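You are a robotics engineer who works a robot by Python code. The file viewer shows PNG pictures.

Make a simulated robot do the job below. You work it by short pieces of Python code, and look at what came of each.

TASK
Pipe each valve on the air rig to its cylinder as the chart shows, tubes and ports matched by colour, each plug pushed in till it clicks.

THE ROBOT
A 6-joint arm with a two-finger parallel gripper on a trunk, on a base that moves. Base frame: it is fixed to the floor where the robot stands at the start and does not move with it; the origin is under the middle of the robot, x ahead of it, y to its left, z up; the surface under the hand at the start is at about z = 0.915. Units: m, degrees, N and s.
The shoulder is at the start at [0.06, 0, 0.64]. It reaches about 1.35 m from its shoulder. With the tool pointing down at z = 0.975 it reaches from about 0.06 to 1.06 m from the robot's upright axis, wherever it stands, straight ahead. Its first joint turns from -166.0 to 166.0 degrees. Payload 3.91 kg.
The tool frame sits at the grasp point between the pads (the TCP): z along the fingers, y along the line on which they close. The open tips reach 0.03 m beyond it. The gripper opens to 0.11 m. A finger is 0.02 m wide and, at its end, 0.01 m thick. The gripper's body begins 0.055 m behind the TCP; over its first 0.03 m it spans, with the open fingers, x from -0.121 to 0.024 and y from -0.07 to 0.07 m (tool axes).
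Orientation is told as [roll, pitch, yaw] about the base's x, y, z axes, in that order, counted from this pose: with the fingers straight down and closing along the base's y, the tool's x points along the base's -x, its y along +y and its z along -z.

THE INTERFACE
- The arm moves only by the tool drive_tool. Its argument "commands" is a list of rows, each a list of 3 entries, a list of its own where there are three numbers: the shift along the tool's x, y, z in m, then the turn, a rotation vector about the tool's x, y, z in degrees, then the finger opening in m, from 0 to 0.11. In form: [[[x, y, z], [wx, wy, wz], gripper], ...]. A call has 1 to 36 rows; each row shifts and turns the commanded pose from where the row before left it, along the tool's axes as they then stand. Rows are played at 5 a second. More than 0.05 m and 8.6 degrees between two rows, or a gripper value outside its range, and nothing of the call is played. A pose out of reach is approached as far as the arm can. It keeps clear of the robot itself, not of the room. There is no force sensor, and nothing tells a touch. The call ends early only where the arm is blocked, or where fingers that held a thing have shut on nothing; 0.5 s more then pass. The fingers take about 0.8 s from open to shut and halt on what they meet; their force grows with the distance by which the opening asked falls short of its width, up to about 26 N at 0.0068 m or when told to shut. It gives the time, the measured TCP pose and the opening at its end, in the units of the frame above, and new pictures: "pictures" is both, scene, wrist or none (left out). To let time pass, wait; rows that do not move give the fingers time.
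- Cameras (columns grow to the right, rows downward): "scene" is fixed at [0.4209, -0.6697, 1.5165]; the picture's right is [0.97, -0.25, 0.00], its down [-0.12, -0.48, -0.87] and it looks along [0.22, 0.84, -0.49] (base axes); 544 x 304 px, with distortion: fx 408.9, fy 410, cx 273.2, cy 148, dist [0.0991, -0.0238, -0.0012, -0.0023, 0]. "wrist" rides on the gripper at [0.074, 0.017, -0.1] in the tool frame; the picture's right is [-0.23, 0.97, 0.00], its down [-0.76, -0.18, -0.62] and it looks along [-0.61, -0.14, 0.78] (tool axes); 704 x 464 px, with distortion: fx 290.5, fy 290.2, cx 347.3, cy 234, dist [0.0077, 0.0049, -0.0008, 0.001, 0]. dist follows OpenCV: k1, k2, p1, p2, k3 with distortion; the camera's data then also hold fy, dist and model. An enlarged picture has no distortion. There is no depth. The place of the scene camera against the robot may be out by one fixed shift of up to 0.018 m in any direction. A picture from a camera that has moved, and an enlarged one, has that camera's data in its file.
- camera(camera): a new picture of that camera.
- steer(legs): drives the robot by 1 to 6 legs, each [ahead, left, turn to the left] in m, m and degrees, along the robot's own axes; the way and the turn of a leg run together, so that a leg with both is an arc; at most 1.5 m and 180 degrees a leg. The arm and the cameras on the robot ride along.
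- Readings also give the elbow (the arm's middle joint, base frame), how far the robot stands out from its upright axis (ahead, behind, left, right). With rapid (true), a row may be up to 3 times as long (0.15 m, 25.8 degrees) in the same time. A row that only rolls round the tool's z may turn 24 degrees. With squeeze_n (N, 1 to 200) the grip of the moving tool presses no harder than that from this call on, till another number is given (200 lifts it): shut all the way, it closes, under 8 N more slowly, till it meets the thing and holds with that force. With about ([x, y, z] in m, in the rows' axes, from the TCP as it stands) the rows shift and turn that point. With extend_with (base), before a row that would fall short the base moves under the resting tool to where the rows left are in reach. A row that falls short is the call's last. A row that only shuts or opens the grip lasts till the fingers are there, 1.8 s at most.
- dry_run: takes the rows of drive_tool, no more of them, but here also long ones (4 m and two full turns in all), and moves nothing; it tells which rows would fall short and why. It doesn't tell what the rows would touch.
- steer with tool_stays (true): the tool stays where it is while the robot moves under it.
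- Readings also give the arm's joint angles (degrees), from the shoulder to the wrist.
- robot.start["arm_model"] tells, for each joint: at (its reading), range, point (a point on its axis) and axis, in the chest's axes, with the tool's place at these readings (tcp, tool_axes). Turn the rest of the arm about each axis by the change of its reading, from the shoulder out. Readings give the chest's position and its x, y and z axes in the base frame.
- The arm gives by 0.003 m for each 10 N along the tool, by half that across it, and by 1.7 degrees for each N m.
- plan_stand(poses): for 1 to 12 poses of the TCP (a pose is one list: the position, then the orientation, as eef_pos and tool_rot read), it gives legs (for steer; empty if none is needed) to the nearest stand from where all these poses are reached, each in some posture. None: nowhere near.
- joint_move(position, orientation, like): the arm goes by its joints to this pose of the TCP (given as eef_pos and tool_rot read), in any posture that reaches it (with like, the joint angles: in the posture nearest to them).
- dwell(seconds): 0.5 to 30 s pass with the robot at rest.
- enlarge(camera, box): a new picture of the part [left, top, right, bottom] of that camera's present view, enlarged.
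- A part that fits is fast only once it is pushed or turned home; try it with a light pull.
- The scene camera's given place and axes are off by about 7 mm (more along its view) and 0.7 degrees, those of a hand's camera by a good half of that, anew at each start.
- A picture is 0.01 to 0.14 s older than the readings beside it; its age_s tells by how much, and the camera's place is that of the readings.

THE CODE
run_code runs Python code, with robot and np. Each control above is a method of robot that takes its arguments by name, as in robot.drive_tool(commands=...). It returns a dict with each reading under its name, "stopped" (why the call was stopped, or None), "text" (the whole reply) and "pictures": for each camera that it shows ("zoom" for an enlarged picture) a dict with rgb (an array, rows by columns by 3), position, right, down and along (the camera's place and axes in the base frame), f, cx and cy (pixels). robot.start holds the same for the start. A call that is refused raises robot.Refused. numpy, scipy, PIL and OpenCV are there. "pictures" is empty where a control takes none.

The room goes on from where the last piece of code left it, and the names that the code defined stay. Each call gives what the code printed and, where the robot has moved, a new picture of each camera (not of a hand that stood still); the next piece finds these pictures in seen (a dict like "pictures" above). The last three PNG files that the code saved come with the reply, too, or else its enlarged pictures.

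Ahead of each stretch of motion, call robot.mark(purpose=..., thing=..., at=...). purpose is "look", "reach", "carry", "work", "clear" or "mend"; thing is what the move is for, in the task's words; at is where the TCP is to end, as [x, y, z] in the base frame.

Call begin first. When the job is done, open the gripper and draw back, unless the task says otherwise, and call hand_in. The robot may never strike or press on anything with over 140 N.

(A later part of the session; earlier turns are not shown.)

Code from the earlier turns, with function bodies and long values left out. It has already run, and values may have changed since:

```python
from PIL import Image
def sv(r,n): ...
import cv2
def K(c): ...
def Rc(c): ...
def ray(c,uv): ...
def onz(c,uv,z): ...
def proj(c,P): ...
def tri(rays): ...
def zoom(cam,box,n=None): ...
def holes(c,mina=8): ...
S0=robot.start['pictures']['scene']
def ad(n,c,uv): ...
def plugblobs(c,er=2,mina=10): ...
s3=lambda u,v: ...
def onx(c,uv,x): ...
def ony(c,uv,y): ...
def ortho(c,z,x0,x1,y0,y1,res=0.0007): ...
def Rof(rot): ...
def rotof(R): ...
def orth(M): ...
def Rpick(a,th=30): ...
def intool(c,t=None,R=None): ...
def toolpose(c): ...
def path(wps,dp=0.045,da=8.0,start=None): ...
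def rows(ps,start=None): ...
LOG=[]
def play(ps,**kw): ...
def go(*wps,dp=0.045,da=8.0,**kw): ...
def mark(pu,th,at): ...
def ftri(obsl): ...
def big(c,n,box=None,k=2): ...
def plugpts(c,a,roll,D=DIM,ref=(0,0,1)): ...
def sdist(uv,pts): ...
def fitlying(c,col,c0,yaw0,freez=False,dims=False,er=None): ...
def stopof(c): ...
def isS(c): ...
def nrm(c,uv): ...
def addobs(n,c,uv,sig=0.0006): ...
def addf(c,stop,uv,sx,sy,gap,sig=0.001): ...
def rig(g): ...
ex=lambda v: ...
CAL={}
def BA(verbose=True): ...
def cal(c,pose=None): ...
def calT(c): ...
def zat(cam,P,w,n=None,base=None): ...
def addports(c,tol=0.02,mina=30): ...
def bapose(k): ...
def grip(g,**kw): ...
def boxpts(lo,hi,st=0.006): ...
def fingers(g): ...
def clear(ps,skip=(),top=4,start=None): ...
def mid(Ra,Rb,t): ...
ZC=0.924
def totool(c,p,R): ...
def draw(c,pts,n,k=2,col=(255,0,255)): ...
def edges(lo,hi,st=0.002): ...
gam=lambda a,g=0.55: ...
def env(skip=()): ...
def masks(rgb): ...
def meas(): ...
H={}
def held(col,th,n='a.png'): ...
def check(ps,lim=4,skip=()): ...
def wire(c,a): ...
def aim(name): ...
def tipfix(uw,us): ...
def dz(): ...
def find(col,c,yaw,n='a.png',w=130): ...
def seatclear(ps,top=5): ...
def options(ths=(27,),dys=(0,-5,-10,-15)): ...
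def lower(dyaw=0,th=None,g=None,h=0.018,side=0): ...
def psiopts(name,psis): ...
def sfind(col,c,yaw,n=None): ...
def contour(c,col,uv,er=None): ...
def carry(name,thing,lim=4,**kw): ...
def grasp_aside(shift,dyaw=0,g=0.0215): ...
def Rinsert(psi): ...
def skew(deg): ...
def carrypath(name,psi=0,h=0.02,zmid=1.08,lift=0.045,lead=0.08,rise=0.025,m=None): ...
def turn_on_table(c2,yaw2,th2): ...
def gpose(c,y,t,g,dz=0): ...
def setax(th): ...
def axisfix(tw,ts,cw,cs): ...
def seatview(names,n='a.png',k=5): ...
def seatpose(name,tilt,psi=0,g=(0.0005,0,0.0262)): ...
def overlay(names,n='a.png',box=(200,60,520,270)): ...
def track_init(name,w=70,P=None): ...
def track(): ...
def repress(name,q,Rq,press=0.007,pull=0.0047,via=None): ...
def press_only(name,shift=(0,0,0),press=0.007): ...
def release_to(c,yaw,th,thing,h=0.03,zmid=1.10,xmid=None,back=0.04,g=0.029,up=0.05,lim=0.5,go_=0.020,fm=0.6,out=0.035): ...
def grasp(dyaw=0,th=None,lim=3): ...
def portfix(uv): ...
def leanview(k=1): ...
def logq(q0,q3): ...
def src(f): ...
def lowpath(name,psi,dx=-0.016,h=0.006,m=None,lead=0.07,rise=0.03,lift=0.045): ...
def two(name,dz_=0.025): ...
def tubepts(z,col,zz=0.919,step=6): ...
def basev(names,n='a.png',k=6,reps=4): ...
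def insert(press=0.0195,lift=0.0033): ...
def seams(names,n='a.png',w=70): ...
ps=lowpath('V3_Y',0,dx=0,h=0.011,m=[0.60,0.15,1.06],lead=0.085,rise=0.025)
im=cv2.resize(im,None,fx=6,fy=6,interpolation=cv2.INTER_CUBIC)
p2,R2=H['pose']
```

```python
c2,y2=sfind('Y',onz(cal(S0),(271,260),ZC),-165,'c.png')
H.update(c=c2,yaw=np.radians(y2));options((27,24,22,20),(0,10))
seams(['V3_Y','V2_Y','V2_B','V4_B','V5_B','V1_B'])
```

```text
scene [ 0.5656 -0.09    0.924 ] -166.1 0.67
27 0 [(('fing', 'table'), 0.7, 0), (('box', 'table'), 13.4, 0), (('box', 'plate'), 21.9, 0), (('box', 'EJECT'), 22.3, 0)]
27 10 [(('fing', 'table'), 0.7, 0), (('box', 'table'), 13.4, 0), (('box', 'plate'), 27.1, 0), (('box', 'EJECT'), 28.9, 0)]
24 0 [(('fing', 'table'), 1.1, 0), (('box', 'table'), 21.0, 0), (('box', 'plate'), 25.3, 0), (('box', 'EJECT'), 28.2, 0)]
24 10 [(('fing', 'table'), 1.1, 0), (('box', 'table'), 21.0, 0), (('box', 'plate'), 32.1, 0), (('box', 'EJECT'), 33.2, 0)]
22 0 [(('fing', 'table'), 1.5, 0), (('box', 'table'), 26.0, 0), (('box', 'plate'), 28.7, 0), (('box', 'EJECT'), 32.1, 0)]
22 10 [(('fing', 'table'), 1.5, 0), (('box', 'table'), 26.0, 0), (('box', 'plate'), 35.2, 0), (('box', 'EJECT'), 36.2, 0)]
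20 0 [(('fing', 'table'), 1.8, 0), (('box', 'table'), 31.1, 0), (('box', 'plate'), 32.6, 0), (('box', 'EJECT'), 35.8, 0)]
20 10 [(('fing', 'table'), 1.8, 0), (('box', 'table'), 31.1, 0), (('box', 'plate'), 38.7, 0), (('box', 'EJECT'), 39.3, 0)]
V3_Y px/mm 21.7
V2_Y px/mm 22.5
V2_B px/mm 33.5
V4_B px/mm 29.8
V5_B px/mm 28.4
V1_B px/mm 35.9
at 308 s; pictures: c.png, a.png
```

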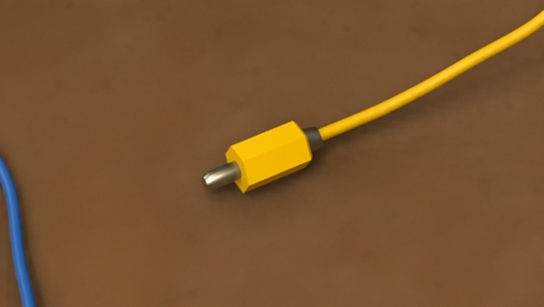

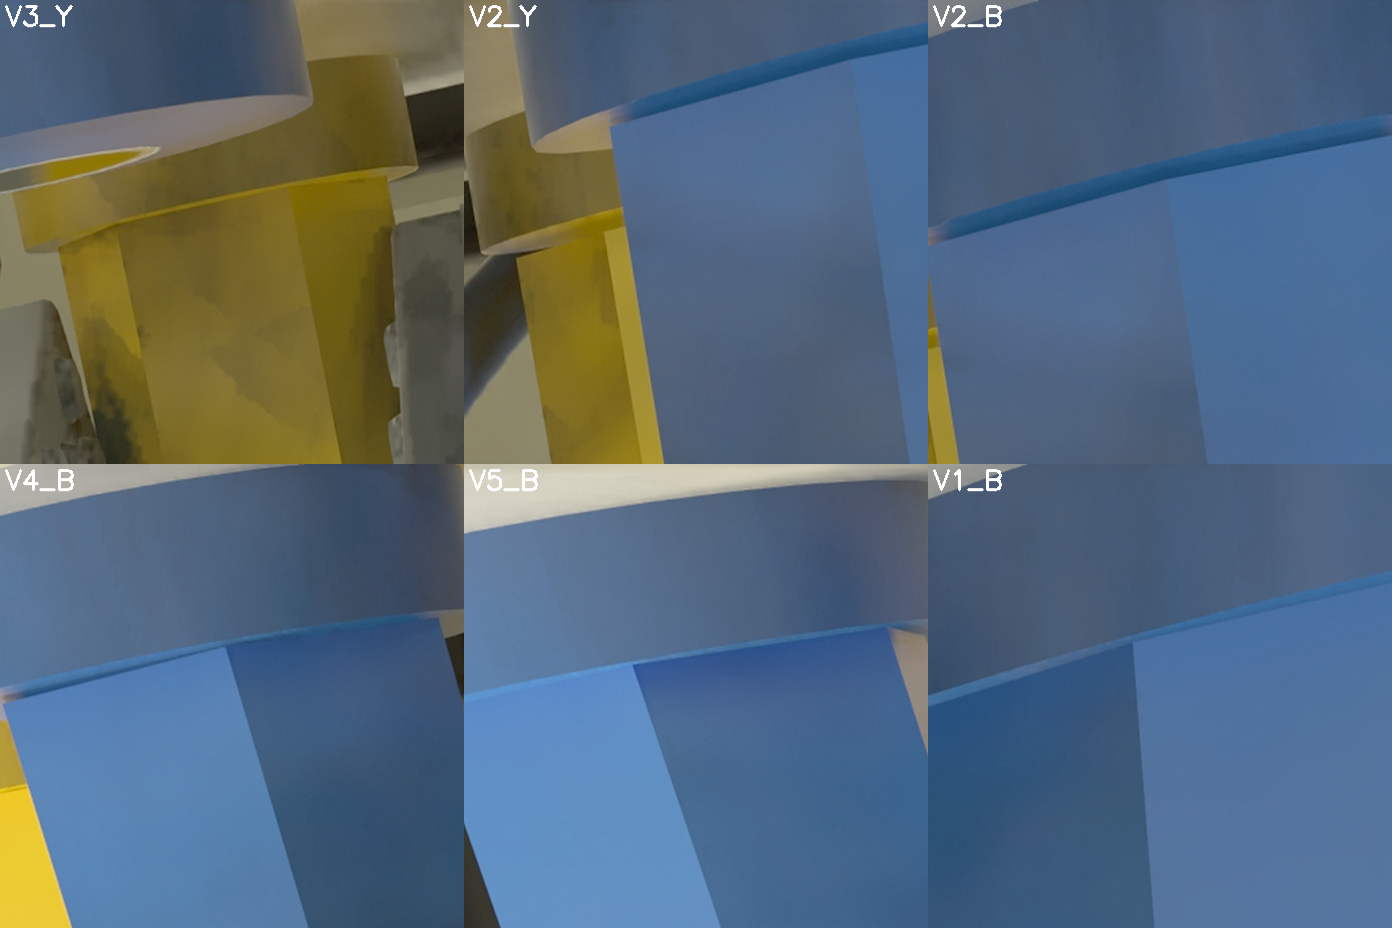

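```python
H['neutral']=H['base']-[0,0,0.0145]
release_to(c2,y2,24,'other plug of the yellow tube of valve 3',h=0.025,zmid=1.05,back=0.07,up=0.025,out=0.05,go_=0.020,lim=0.5)
find('Y',c2,y2);zoom('scene',[225,70,445,290],'b.png');basev(['V3_Y','V4_B','V2_B','V2_Y'],'c.png')
```

```text
14 [(('fing', 'plugV2_B'), -1.1, 0), (('fing', 'neckV2_B'), 3.9, 0), (('fing', 'plugV4_B'), 4.8, 0), (('fing', 'plugV2_Y'), 5.5, 0)] every row is in reach
Traceback (most recent call last):
  File "code134", line 2, in <module>
    release_to(c2,y2,24,'other plug of the yellow tube of valve 3',h=0.025,zmid=1.05,back=0.07,up=0.025,out=0.05,go_=0.020,lim=0.5)
    ~~~~~~~~~~^^^^^^^^^^^^^^^^^^^^^^^^^^^^^^^^^^^^^^^^^^^^^^^^^^^^^^^^^^^^^^^^^^^^^^^^^^^^^^^^^^^^^^^^^^^^^^^^^^^^^^^^^^^^^^^^^^^^^
  File "code81", line 12, in release_to
    check(ps,lim=lim,skip=[name])
    ~~~~~^^^^^^^^^^^^^^^^^^^^^^^^
  File "code30", line 16, in check
    assert cl[0][1]>lim and t.startswith('every row')
           ^^^^^^^^^^^^^^^^^^^^^^^^^^^^^^^^^^^^^^^^^^
AssertionError
at 308 s; pictures: scene, wrist
```

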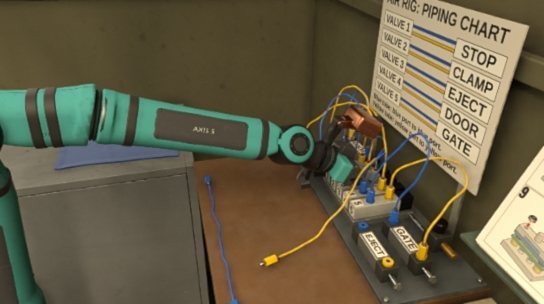

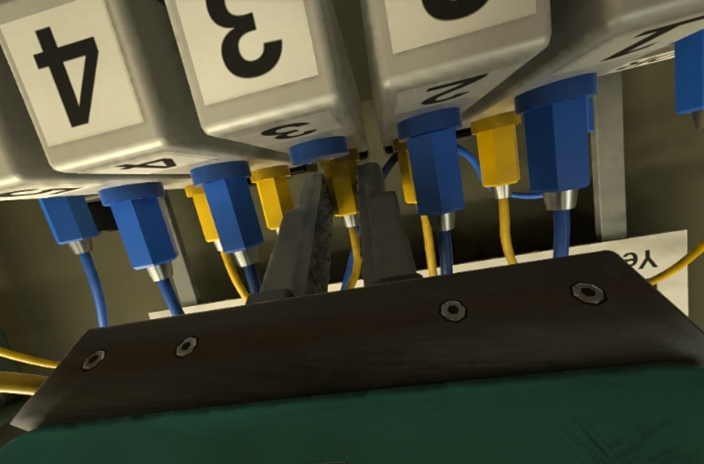

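```python
release_to(c2,y2,24,'other plug of the yellow tube of valve 3',h=0.025,zmid=1.05,back=0.07,up=0.025,out=0.05,go_=0.020,lim=-1.5)
find('Y',c2,y2);zoom('scene',[225,70,445,290],'b.png');basev(['V3_Y','V4_B','V2_B','V2_Y'],'c.png')
```

```text
14 [(('fing', 'plugV2_B'), -1.1, 0), (('fing', 'neckV2_B'), 3.9, 0), (('fing', 'plugV4_B'), 4.8, 0), (('fing', 'plugV2_Y'), 5.5, 0)] every row is in reach
t 308.4 stop None gap 0.0198 | cam-cmd mm [-0.  -2.5 -1.5] eef-cmd [-1.2 -2.  -1.7] rot [ 0.05  0.2  -0.3 ] q [-4.6, 0.2, 0.0, 109.0, -29.3, 8.8, 31.3]
t 311.8 stop None gap 0.0298 | cam-cmd mm [-2.8  0.4 -3.1] eef-cmd [-3.  -0.1 -1.7] rot [ 0.49 -0.06 -0.6 ] q [6.7, 0.4, 0.0, 101.9, -7.6, 100.0, -19.9]
plug [ 0.5654 -0.0903  0.924 ] yaw -165.3 res 0.58 free z [ 0.5653 -0.0902  0.9249] 0.29
at 312 s; pictures: scene, wrist, a.png, b.png, c.png
```

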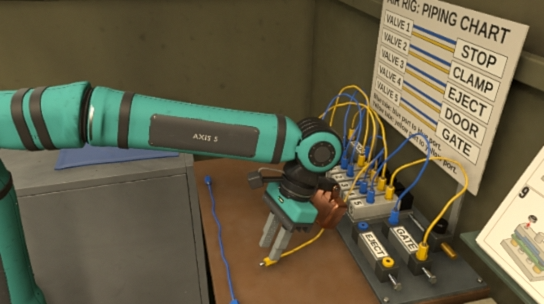

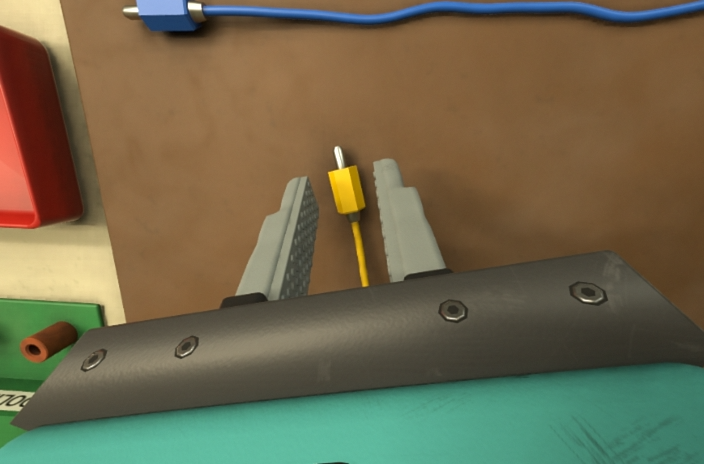

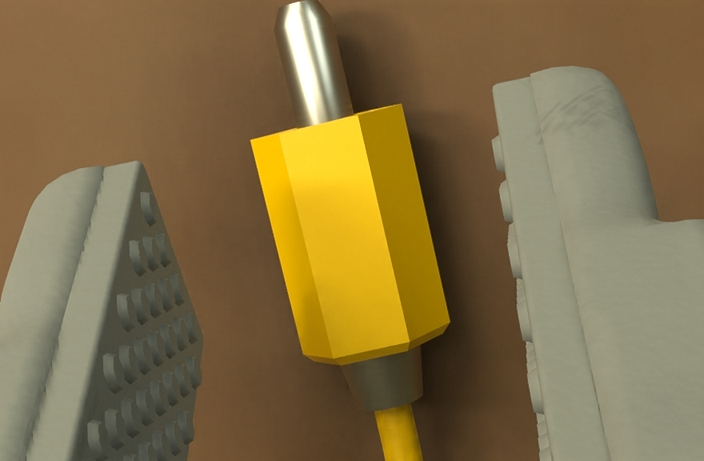

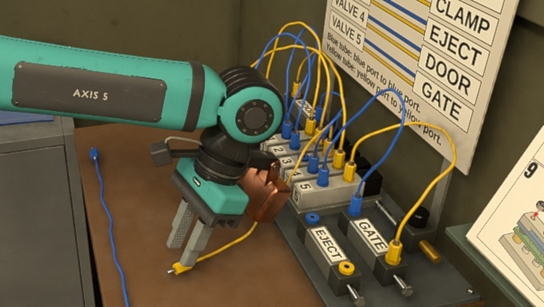

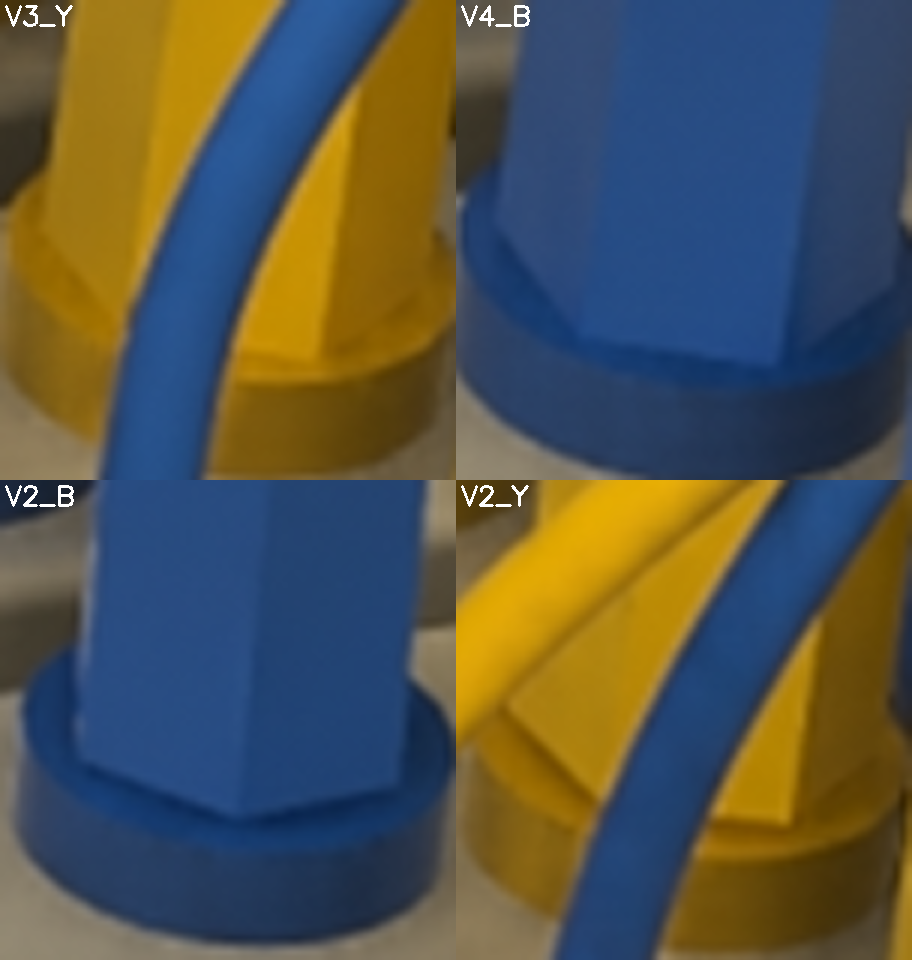

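```python
H['c'][2]=np.clip((ZC+H['zfree'])/2,0.9235,0.924);grasp()
psiopts('EJECT_Y',(-20,-10,0))
for psi in(-14,-5,0):
    ps=carrypath('EJECT_Y',psi=psi,m=[0.635,-0.115,1.07],lead=0.04,rise=0.04);print(psi,len(ps),clear(ps),robot.dry_run(commands=rows(ps))['text'][:100],max(np.linalg.norm(p+R@(H['g']-0.019*H['ax'])-CAL['P']['V3_Y']-[0,0,0.03]) for p,R,g in ps))
```

```text
[(('fing', 'table'), 1.1, 0), (('box', 'table'), 21.0, 0), (('box', 'plate'), 25.9, 0), (('box', 'EJECT'), 28.5, 0)]
t 312.8 stop None gap 0.0298 | cam-cmd mm [-1.9 -0.  -2.7] eef-cmd [-2.8 -0.3 -2.7] rot [ 0.57  0.11 -0.59] q [6.6, 1.1, 0.0, 103.6, -7.9, 97.7, -20.3]
plug [ 0.5653 -0.0903  0.924 ] yaw -165.3 res 0.45 free z [ 0.5653 -0.0903  0.9242] 0.43
before closing [0.0013 0.0001 0.0265] -0.0022587797263327047
t 313.4 stop None gap 0.0148 | cam-cmd mm [-1.9  0.  -2.8] eef-cmd [-2.8 -0.3 -2.8] rot [ 0.59  0.15 -0.59] q [6.6, 1.1, 0.0, 103.6, -7.9, 97.7, -20.3]
in hand [ 1.4 -0.1 26.4] yaw err 0.5 res 2.69
-20 [(('cam', 'table'), 23.3, 0), (('fing', 'plate'), 41.4, 0), (('fing', 'GATE'), 43.8, 0), (('fing', 'plugGATE_Y'), 47.5, 0)]
-10 [(('cam', 'table'), 23.3, 0), (('fing', 'plate'), 41.4, 0), (('fing', 'GATE'), 47.0, 0), (('fing', 'table'), 49.4, 0)]
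0 [(('cam', 'table'), 23.3, 0), (('fing', 'plate'), 41.4, 0), (('fing', 'table'), 49.4, 0), (('fing', 'GATE'), 50.4, 0)]
-14 16 [(('fing', 'table'), 24.5, 0), (('fing', 'portEJECT_Y'), 34.7, 15), (('box', 'EJECT'), 38.4, 0), (('fing', 'EJECT'), 39.7, 15)] every row is in reach 0.2956085100516615
-5 15 [(('fing', 'table'), 25.8, 0), (('fing', 'portEJECT_Y'), 34.7, 14), (('box', 'EJECT'), 38.8, 0), (('fing', 'EJECT'), 39.7, 14)] every row is in reach 0.2950796950580091
0 15 [(('fing', 'table'), 25.7, 0), (('fing', 'portEJECT_Y'), 34.7, 14), (('box', 'EJECT'), 38.9, 0), (('fing', 'EJECT'), 39.7, 14)] every row is in reach 0.29510430306987384
at 313 s; pictures: scene, wrist, a.png, c.png
```

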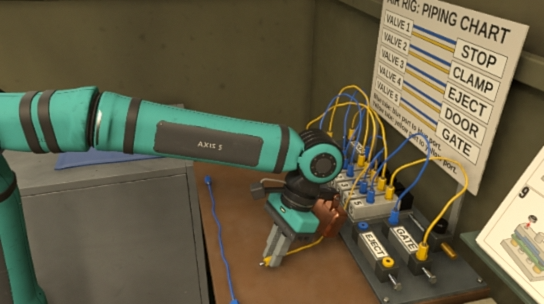

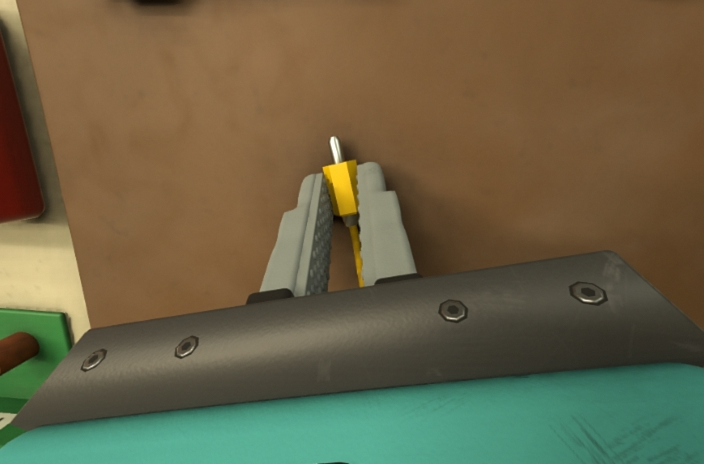

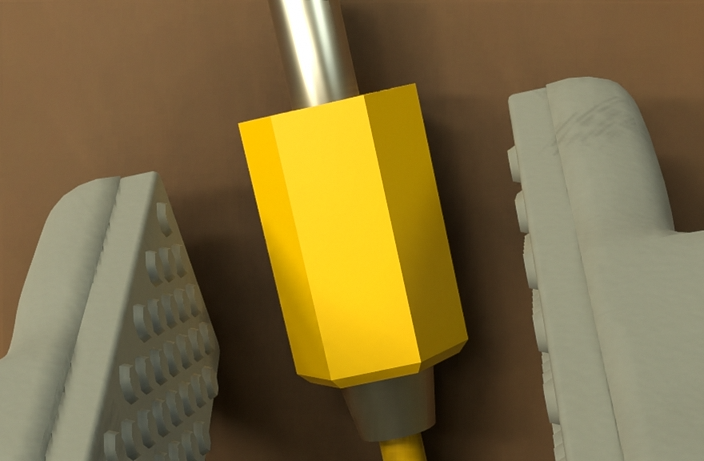

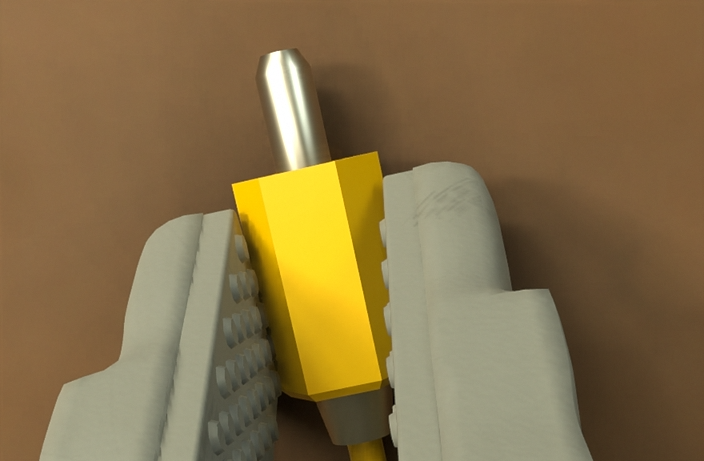

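```python
carry('EJECT_Y','other plug of the yellow tube of valve 3, to the yellow port of EJECT',psi=0,m=[0.635,-0.115,1.07],lead=0.04,rise=0.04)
```

```text
15 [(('fing', 'table'), 25.7, 0), (('fing', 'portEJECT_Y'), 34.7, 14), (('box', 'EJECT'), 38.9, 0), (('fing', 'EJECT'), 39.7, 14)] every row is in reach
seated [(('fing', 'portEJECT_Y'), 3.6, 0), (('fing', 'EJECT'), 7.7, 0), (('cam', 'table'), 25.3, 0), (('fing', 'plate'), 43.4, 0), (('fing', 'GATE'), 51.2, 0)]
t 317.0 stop None gap 0.0147 | cam-cmd mm [-3.5 -3.  -4.7] eef-cmd [-4.  -1.8 -4.8] rot [ 0.16  0.05 -0.69] q [20.9, -5.9, 0.0, 114.6, 71.4, 19.5, -78.7]
ports ['EJECT_Y', 'EJECT_B'] fix mm [1.8 1.6 1.3] res 3.7 TIP-PORT [-1.9 -0.9 16.5] axis [ 0.0002  0.0034 -1.    ]
at 317 s; pictures: scene, wrist, a.png, b.png, c.png
```

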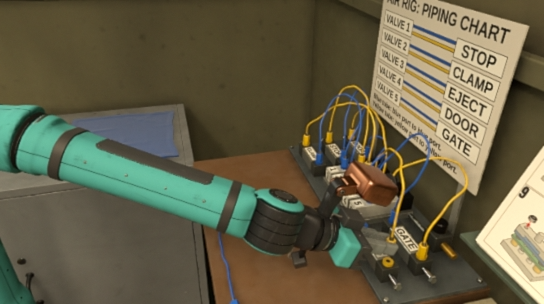

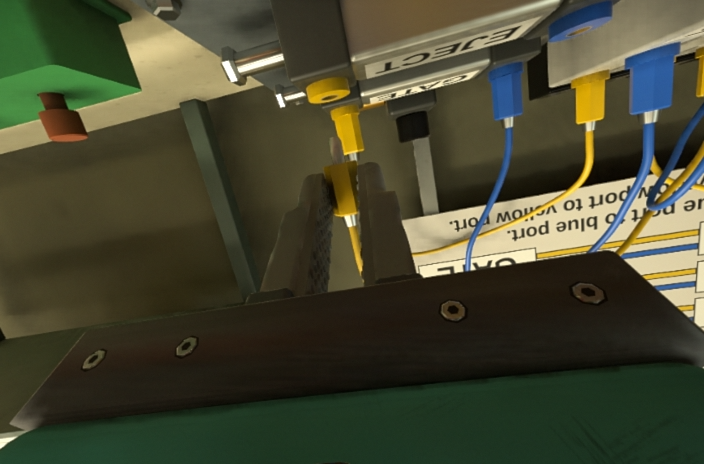

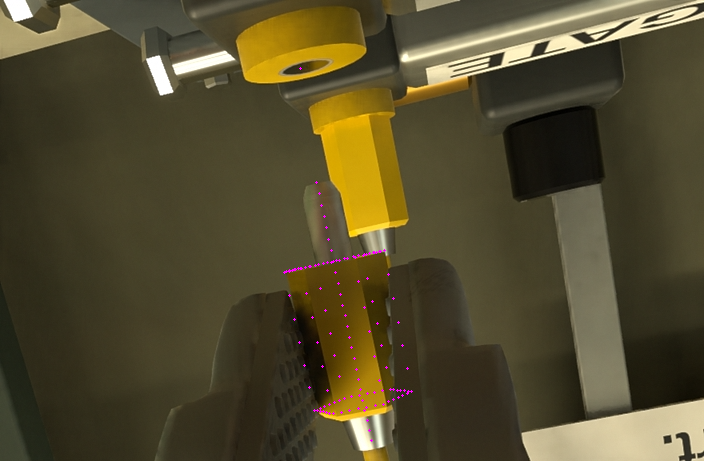

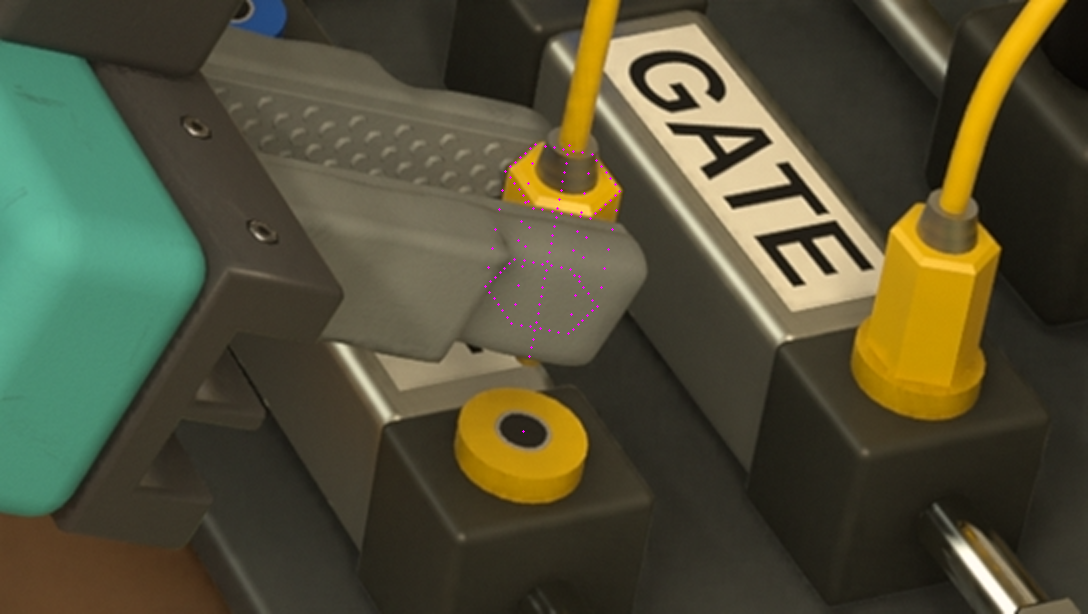

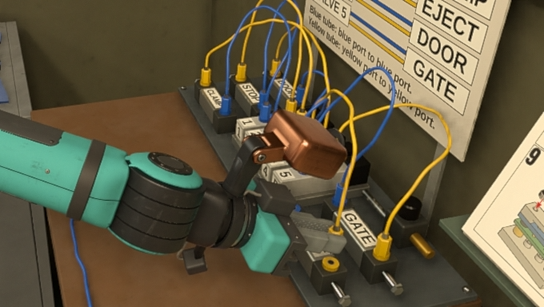

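```python
portfix((305.5,67));tipfix((319,182),(531,356));axisfix((319,182),(531,356),(373,449),(573,143));insert()
```

```text
camera shift [-0.1007 -0.8551  0.0165]
tip-port [-1.9 -1.3 16.8] [0.0001, 0.0001]
len 0.0425039480007411 lean deg [0.1605 0.8483] [0.0001, 0.0001] [0.0001, 0.0001]
t 318.3 stop None gap 0.0147 | cam-cmd mm [-2.2 -2.1 -1.9] eef-cmd [-2.8 -2.1 -1.8] rot [ 0.31 -0.15 -0.6 ] q [20.8, -5.1, 0.0, 116.2, 78.4, 18.9, -85.8]
t 319.3 stop None gap 0.0147 | cam-cmd mm [-4.3 -2.5  2.1] eef-cmd [-3.7 -2.7  1.6] rot [ 0.09 -1.02 -0.65] q [20.7, -4.9, 0.0, 117.3, 84.9, 18.5, -92.6]
t 320.2 stop None gap 0.0147 | cam-cmd mm [-1.7 -1.3 -7.9] eef-cmd [-2.1 -2.  -8. ] rot [ 0.2   0.45 -0.62] q [20.7, -4.9, 0.0, 116.7, 78.7, 18.7, -86.3]
give mm: entry 2.9 press 6.6 pull -3.2; depth pressed 12.9 pulled 12.8 plug moved (array([ 0.87, -0.  ,  0.11]), 0.98)
at 320 s; pictures: scene, wrist, a.png, b.png
```

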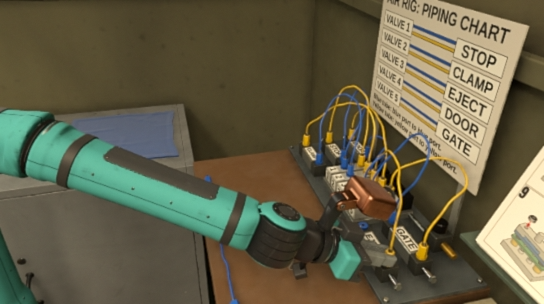

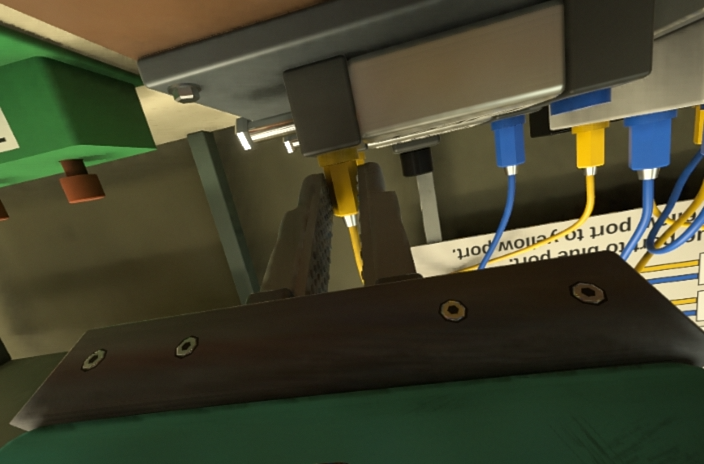

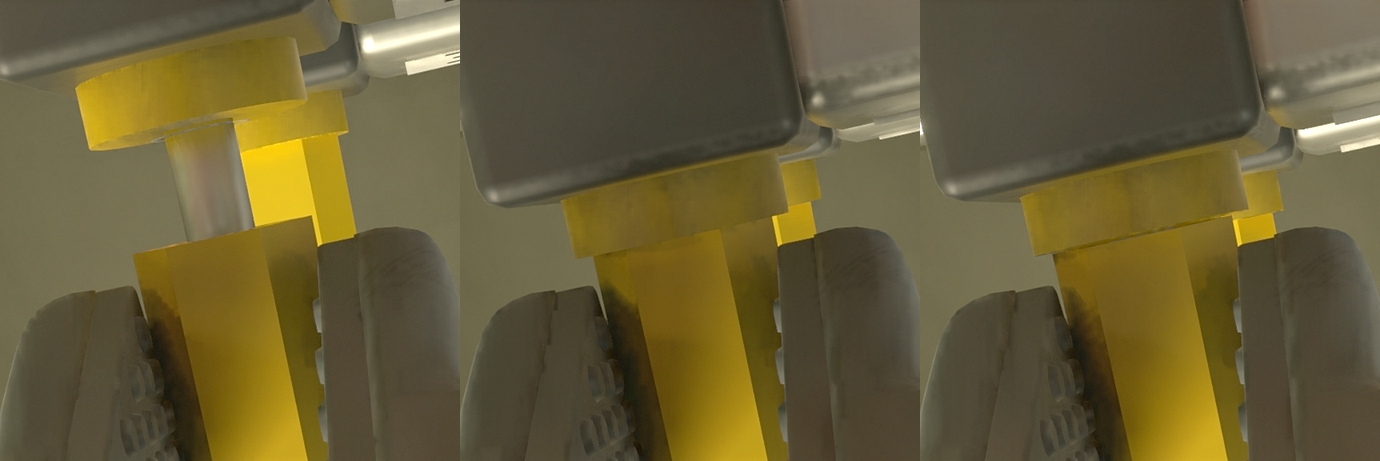

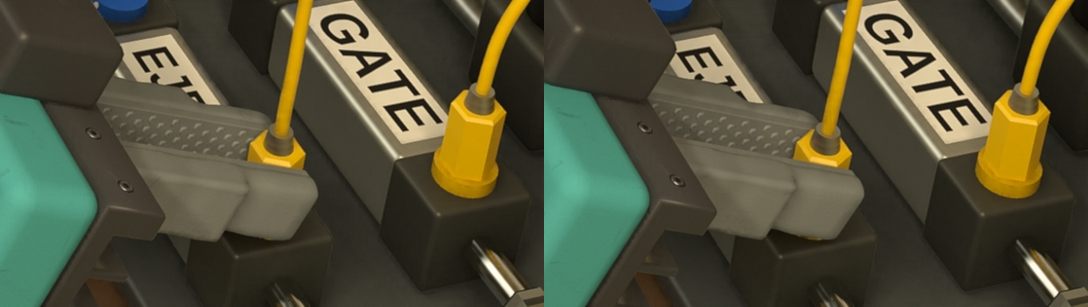

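```python
L=[l for l in LOG if abs(l['p'][0]-0.52)<0.005 and l['p'][1]<-0.15 and l['p'][2]<0.96][-1]
c3=onz(cal(L['cam']),(425,143),ZC);print(c3)
H['neutral']=H['base']-[0,0,0.015]
release_to(c3,-90,26,'plug of the blue tube for EJECT',h=0.025,zmid=1.04,back=0.04,up=0.025,out=0.05,go_=0.022)
find('B',c3,-90);zoom('scene',[285,70,485,290],'b.png');basev(['EJECT_Y','GATE_Y','V3_Y','GATE_B'],'c.png')
```

```text
[ 0.4798 -0.1815  0.924 ]
18 [(('fing', 'portEJECT_Y'), 9.7, 0), (('fing', 'EJECT'), 14.7, 0), (('fing', 'table'), 25.8, 17), (('cam', 'table'), 32.3, 0)] every row is in reach
t 321.1 stop None gap 0.0215 | cam-cmd mm [-3.3 -2.9 -3.4] eef-cmd [-3.9 -2.5 -4.1] rot [ 0.13 -0.07 -0.67] q [20.7, -4.9, 0.0, 117.1, 81.5, 18.6, -89.3]
t 325.2 stop None gap 0.0276 | cam-cmd mm [-4.5  1.9 -3. ] eef-cmd [-2.9  0.7 -3. ] rot [ 0.41  0.07 -0.67] q [10.8, -16.3, 0.0, 118.1, -26.1, 75.0, -93.9]
plug [ 0.4797 -0.1819  0.924 ] yaw -89.0 res 0.85 free z [ 0.4798 -0.1819  0.923 ] 0.57
at 325 s; pictures: scene, wrist, a.png, b.png, c.png
```

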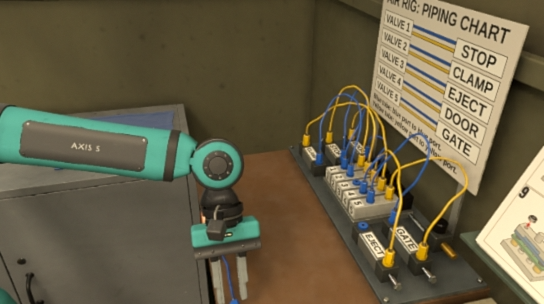

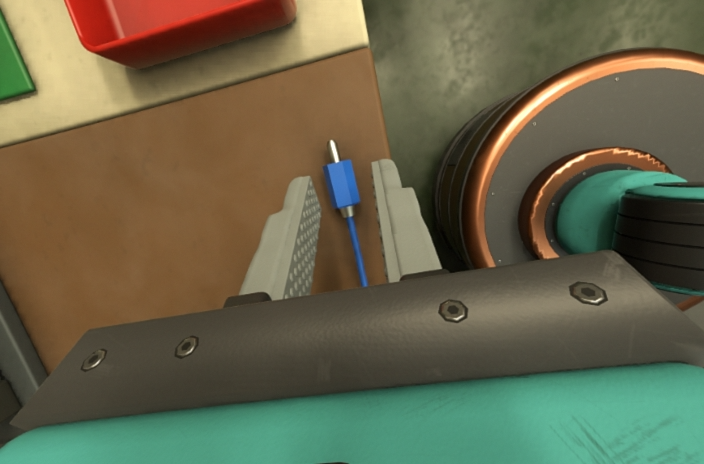

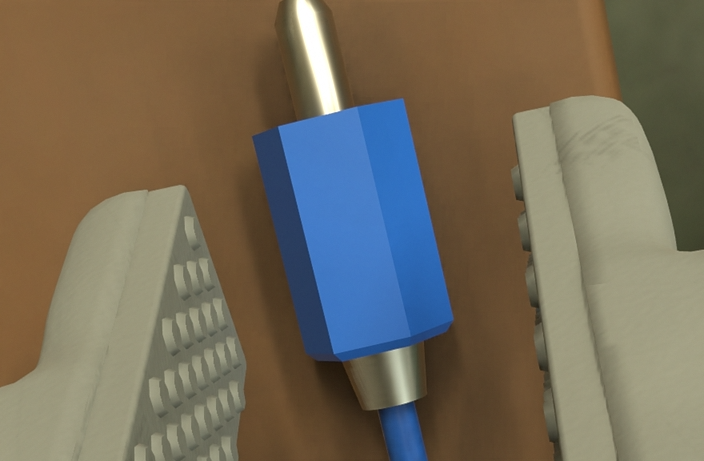

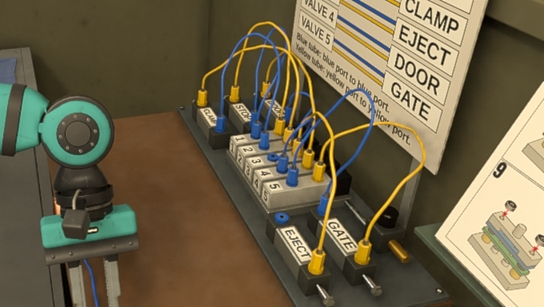

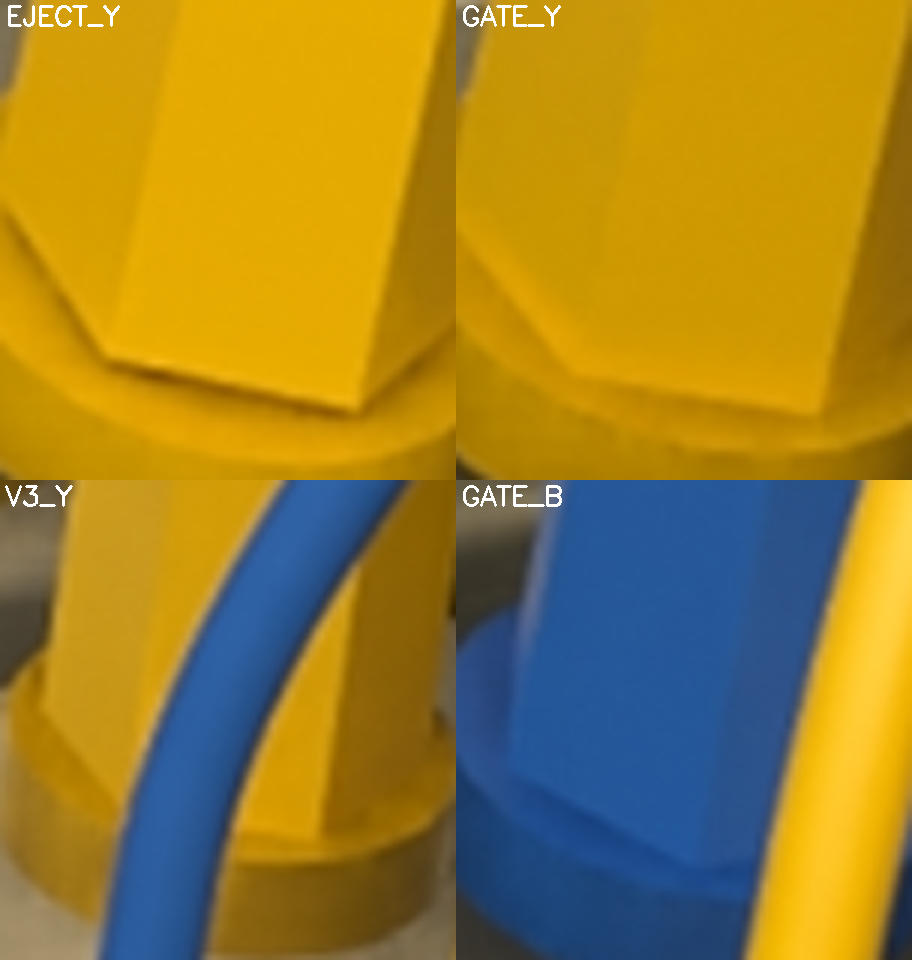

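```python
H['c'][2]=np.clip((ZC+H['zfree'])/2,0.9235,0.924);grasp()
assert LOG[-1]['gap']>0.014
psiopts('EJECT_B',(0,5))
carry('EJECT_B','plug of the blue tube, to the blue port of EJECT',psi=4,m=[0.60,-0.125,1.06],lead=0.055,rise=0.025)
```

```text
[(('fing', 'table'), 0.3, 0), (('box', 'table'), 15.4, 0), (('body', 'table'), 65.7, 0), (('wrist', 'table'), 109.3, 0)]
t 326.3 stop None gap 0.0276 | cam-cmd mm [-3.2 -0.6 -4. ] eef-cmd [-3.   1.1 -4.6] rot [ 0.37  0.2  -0.72] q [11.0, -15.7, 0.0, 120.0, -26.4, 72.3, -93.9]
plug [ 0.4799 -0.1826  0.924 ] yaw -89.0 res 1.55 free z [ 0.4801 -0.1826  0.9223] 0.59
before closing [0.0012 0.0001 0.0249] -0.0029150258386607675
t 326.9 stop None gap 0.0145 | cam-cmd mm [-3.4 -0.7 -4. ] eef-cmd [-3.2  1.1 -4.7] rot [ 0.39  0.22 -0.72] q [11.0, -15.7, 0.0, 120.0, -26.4, 72.3, -93.9]
in hand [ 1.1  0.2 24.7] yaw err 0.7 res 2.53
0 [(('fing', 'valves'), 20.3, 0), (('cam', 'table'), 28.3, 0), (('fing', 'vbase'), 28.6, 0), (('fing', 'portV5_B'), 39.2, 0)]
5 [(('fing', 'valves'), 20.1, 0), (('cam', 'table'), 28.3, 0), (('fing', 'vbase'), 28.7, 0), (('fing', 'portV5_B'), 40.1, 0)]
19 [(('fing', 'table'), 24.3, 0), (('fing', 'portEJECT_B'), 33.7, 18), (('fing', 'valves'), 34.8, 18), (('fing', 'EJECT'), 38.7, 18)] every row is in reach
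seated [(('fing', 'portEJECT_B'), 2.8, 0), (('fing', 'EJECT'), 6.7, 0), (('fing', 'valves'), 20.2, 0), (('fing', 'vbase'), 30.3, 0), (('cam', 'table'), 30.3, 0)]
t 331.2 stop None gap 0.0145 | cam-cmd mm [-3.9 -3.9 -1.9] eef-cmd [-2.8 -4.1 -1. ] rot [ 0.13  0.26 -0.87] q [11.4, -7.9, 0.0, 115.6, 56.0, 15.9, -61.2]
ports ['EJECT_B'] fix mm [0.2 1.9 0.6] res 3.9 TIP-PORT [-3.3 -2.2 19.1] axis [-0.0042  0.0031 -1.    ]
at 331 s; pictures: scene, wrist, a.png, b.png, c.png
```

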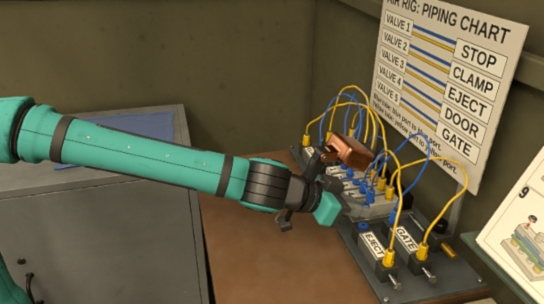

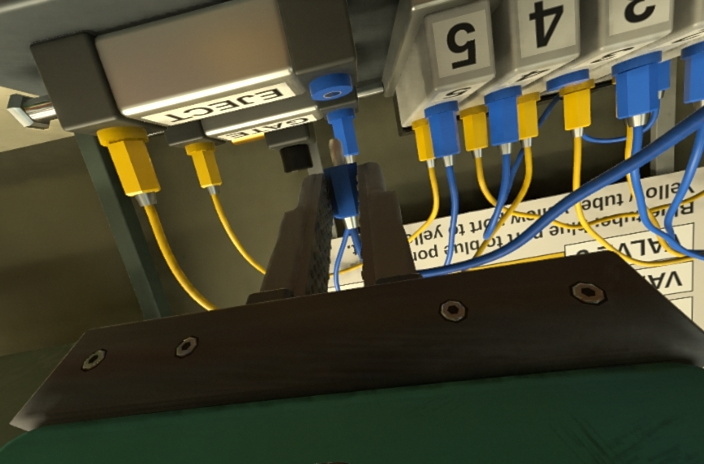

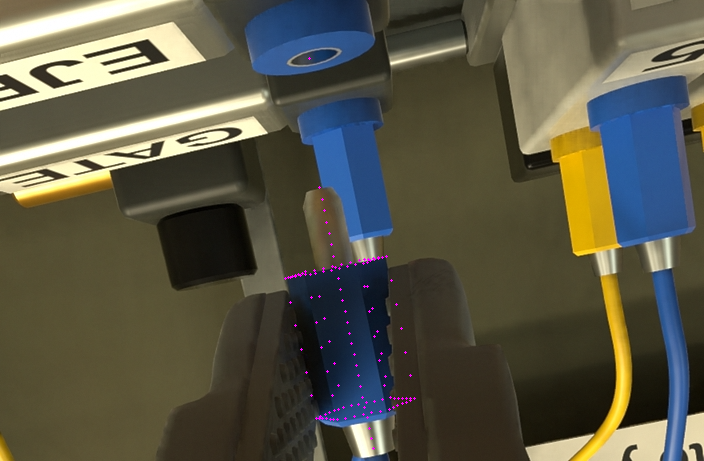

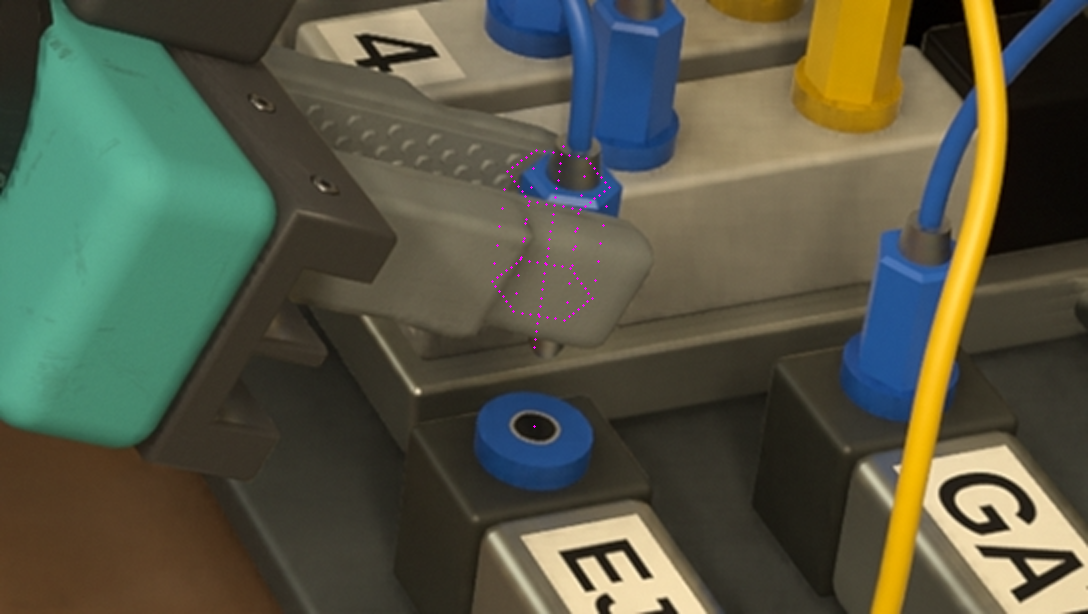

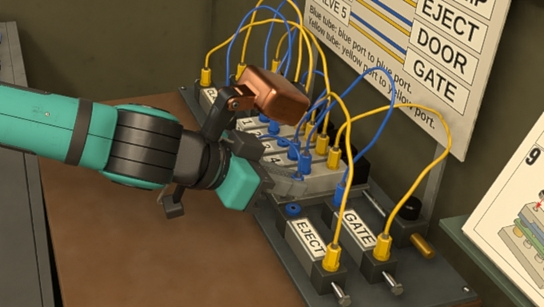

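```python
portfix((314,57));tipfix((320,188),(546,350));axisfix((320,188),(546,350),(374,456),(579,147));insert()
seams(['EJECT_Y','GATE_Y','GATE_B'],'c.png',w=90)
```

```text
camera shift [-0.0446 -0.8284 -0.0329]
tip-port [-1.5 -3.1 18.9] [0.0001, 0.0001]
len 0.04263764621034265 lean deg [-0.2697  0.9323] [0.0001, 0.0001] [0.0006, 0.0006]
t 332.5 stop None gap 0.0145 | cam-cmd mm [-3.7 -3.1 -0.8] eef-cmd [-3.  -4.3 -1. ] rot [ 0.26 -0.02 -0.86] q [11.0, -7.2, 0.0, 117.5, 64.6, 14.1, -70.0]
t 333.6 stop None gap 0.0145 | cam-cmd mm [-2.8 -3.   5.1] eef-cmd [-3.7 -3.6  4.7] rot [ 0.16 -0.66 -0.82] q [11.0, -6.9, 0.0, 118.5, 71.6, 13.5, -77.1]
t 334.3 stop None gap 0.0145 | cam-cmd mm [-3.5 -2.9 -4.2] eef-cmd [-3.2 -3.6 -4.5] rot [ 0.27  0.39 -0.88] q [11.0, -6.9, 0.0, 118.0, 65.6, 13.9, -71.0]
give mm: entry 0.5 press 6.3 pull -2.9; depth pressed 13.2 pulled 12.8 plug moved (array([0.58, 0.  , 0.13]), 0.97)
EJECT_Y px/mm 16.0
GATE_Y px/mm 10.8
GATE_B px/mm 11.4
at 334 s; pictures: scene, wrist, a.png, b.png, c.png
```

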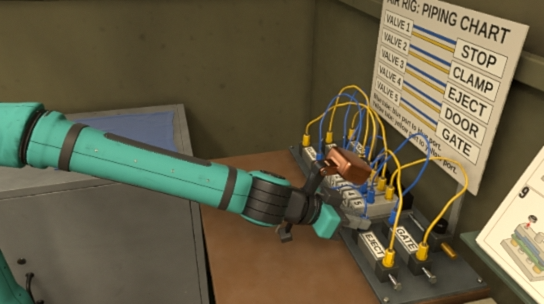

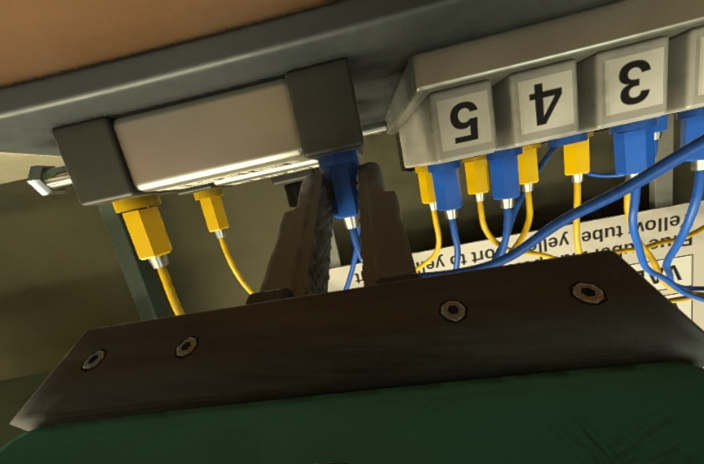

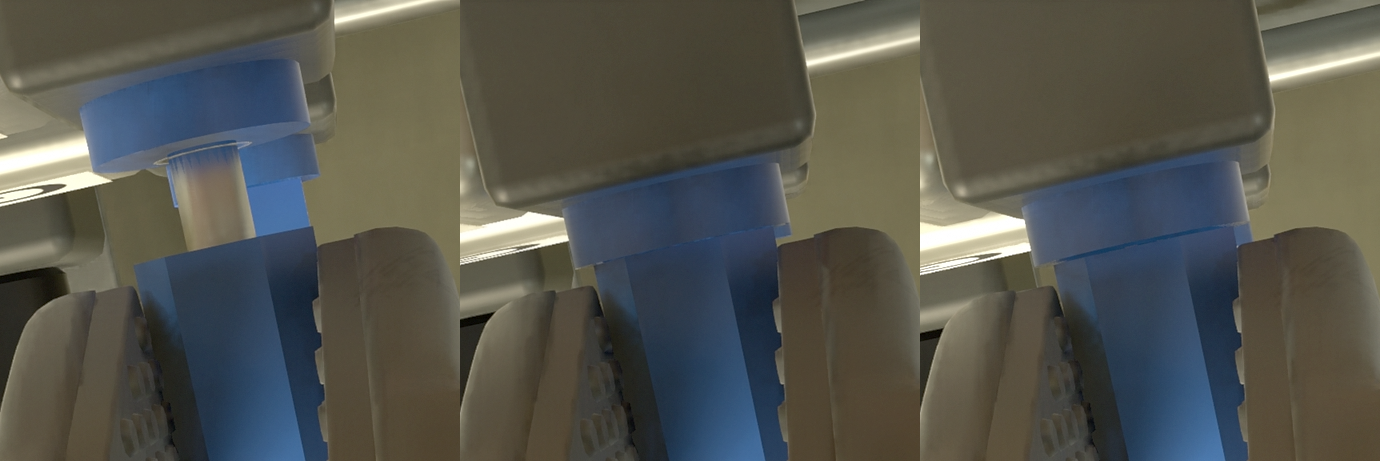

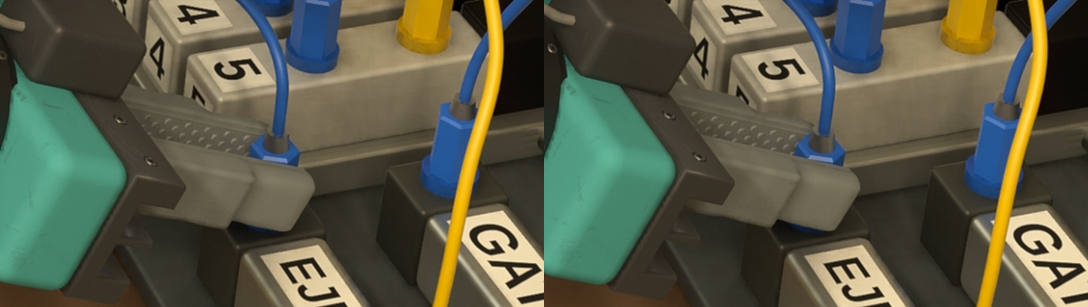

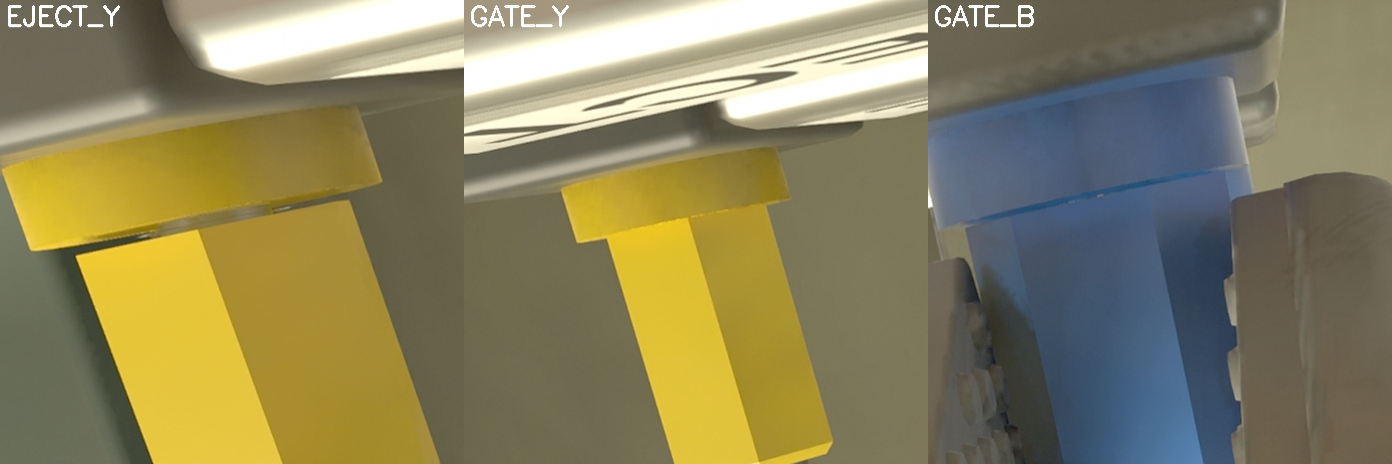

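```python
Ls=[l for l in LOG if abs(l['p'][1]+0.185)<0.006 and 0.72<l['p'][0]<0.75][-3:]
Image.fromarray(np.concatenate([cv2.resize(gam(l['cam']['rgb'],.6)[135:200,310:375],None,fx=7,fy=7,interpolation=cv2.INTER_CUBIC) for l in Ls],1)).save('a.png')
for l in Ls: print(l['p'],l['gap'])
zoom('scene',[185,130,345,240],'b.png');
```

```text
[ 0.7356 -0.1865  0.987 ] 0.0147
[ 0.7382 -0.1853  0.9868] 0.0147
[ 0.7365 -0.1869  0.9859] 0.0215
at 334 s; pictures: a.png, b.png
```

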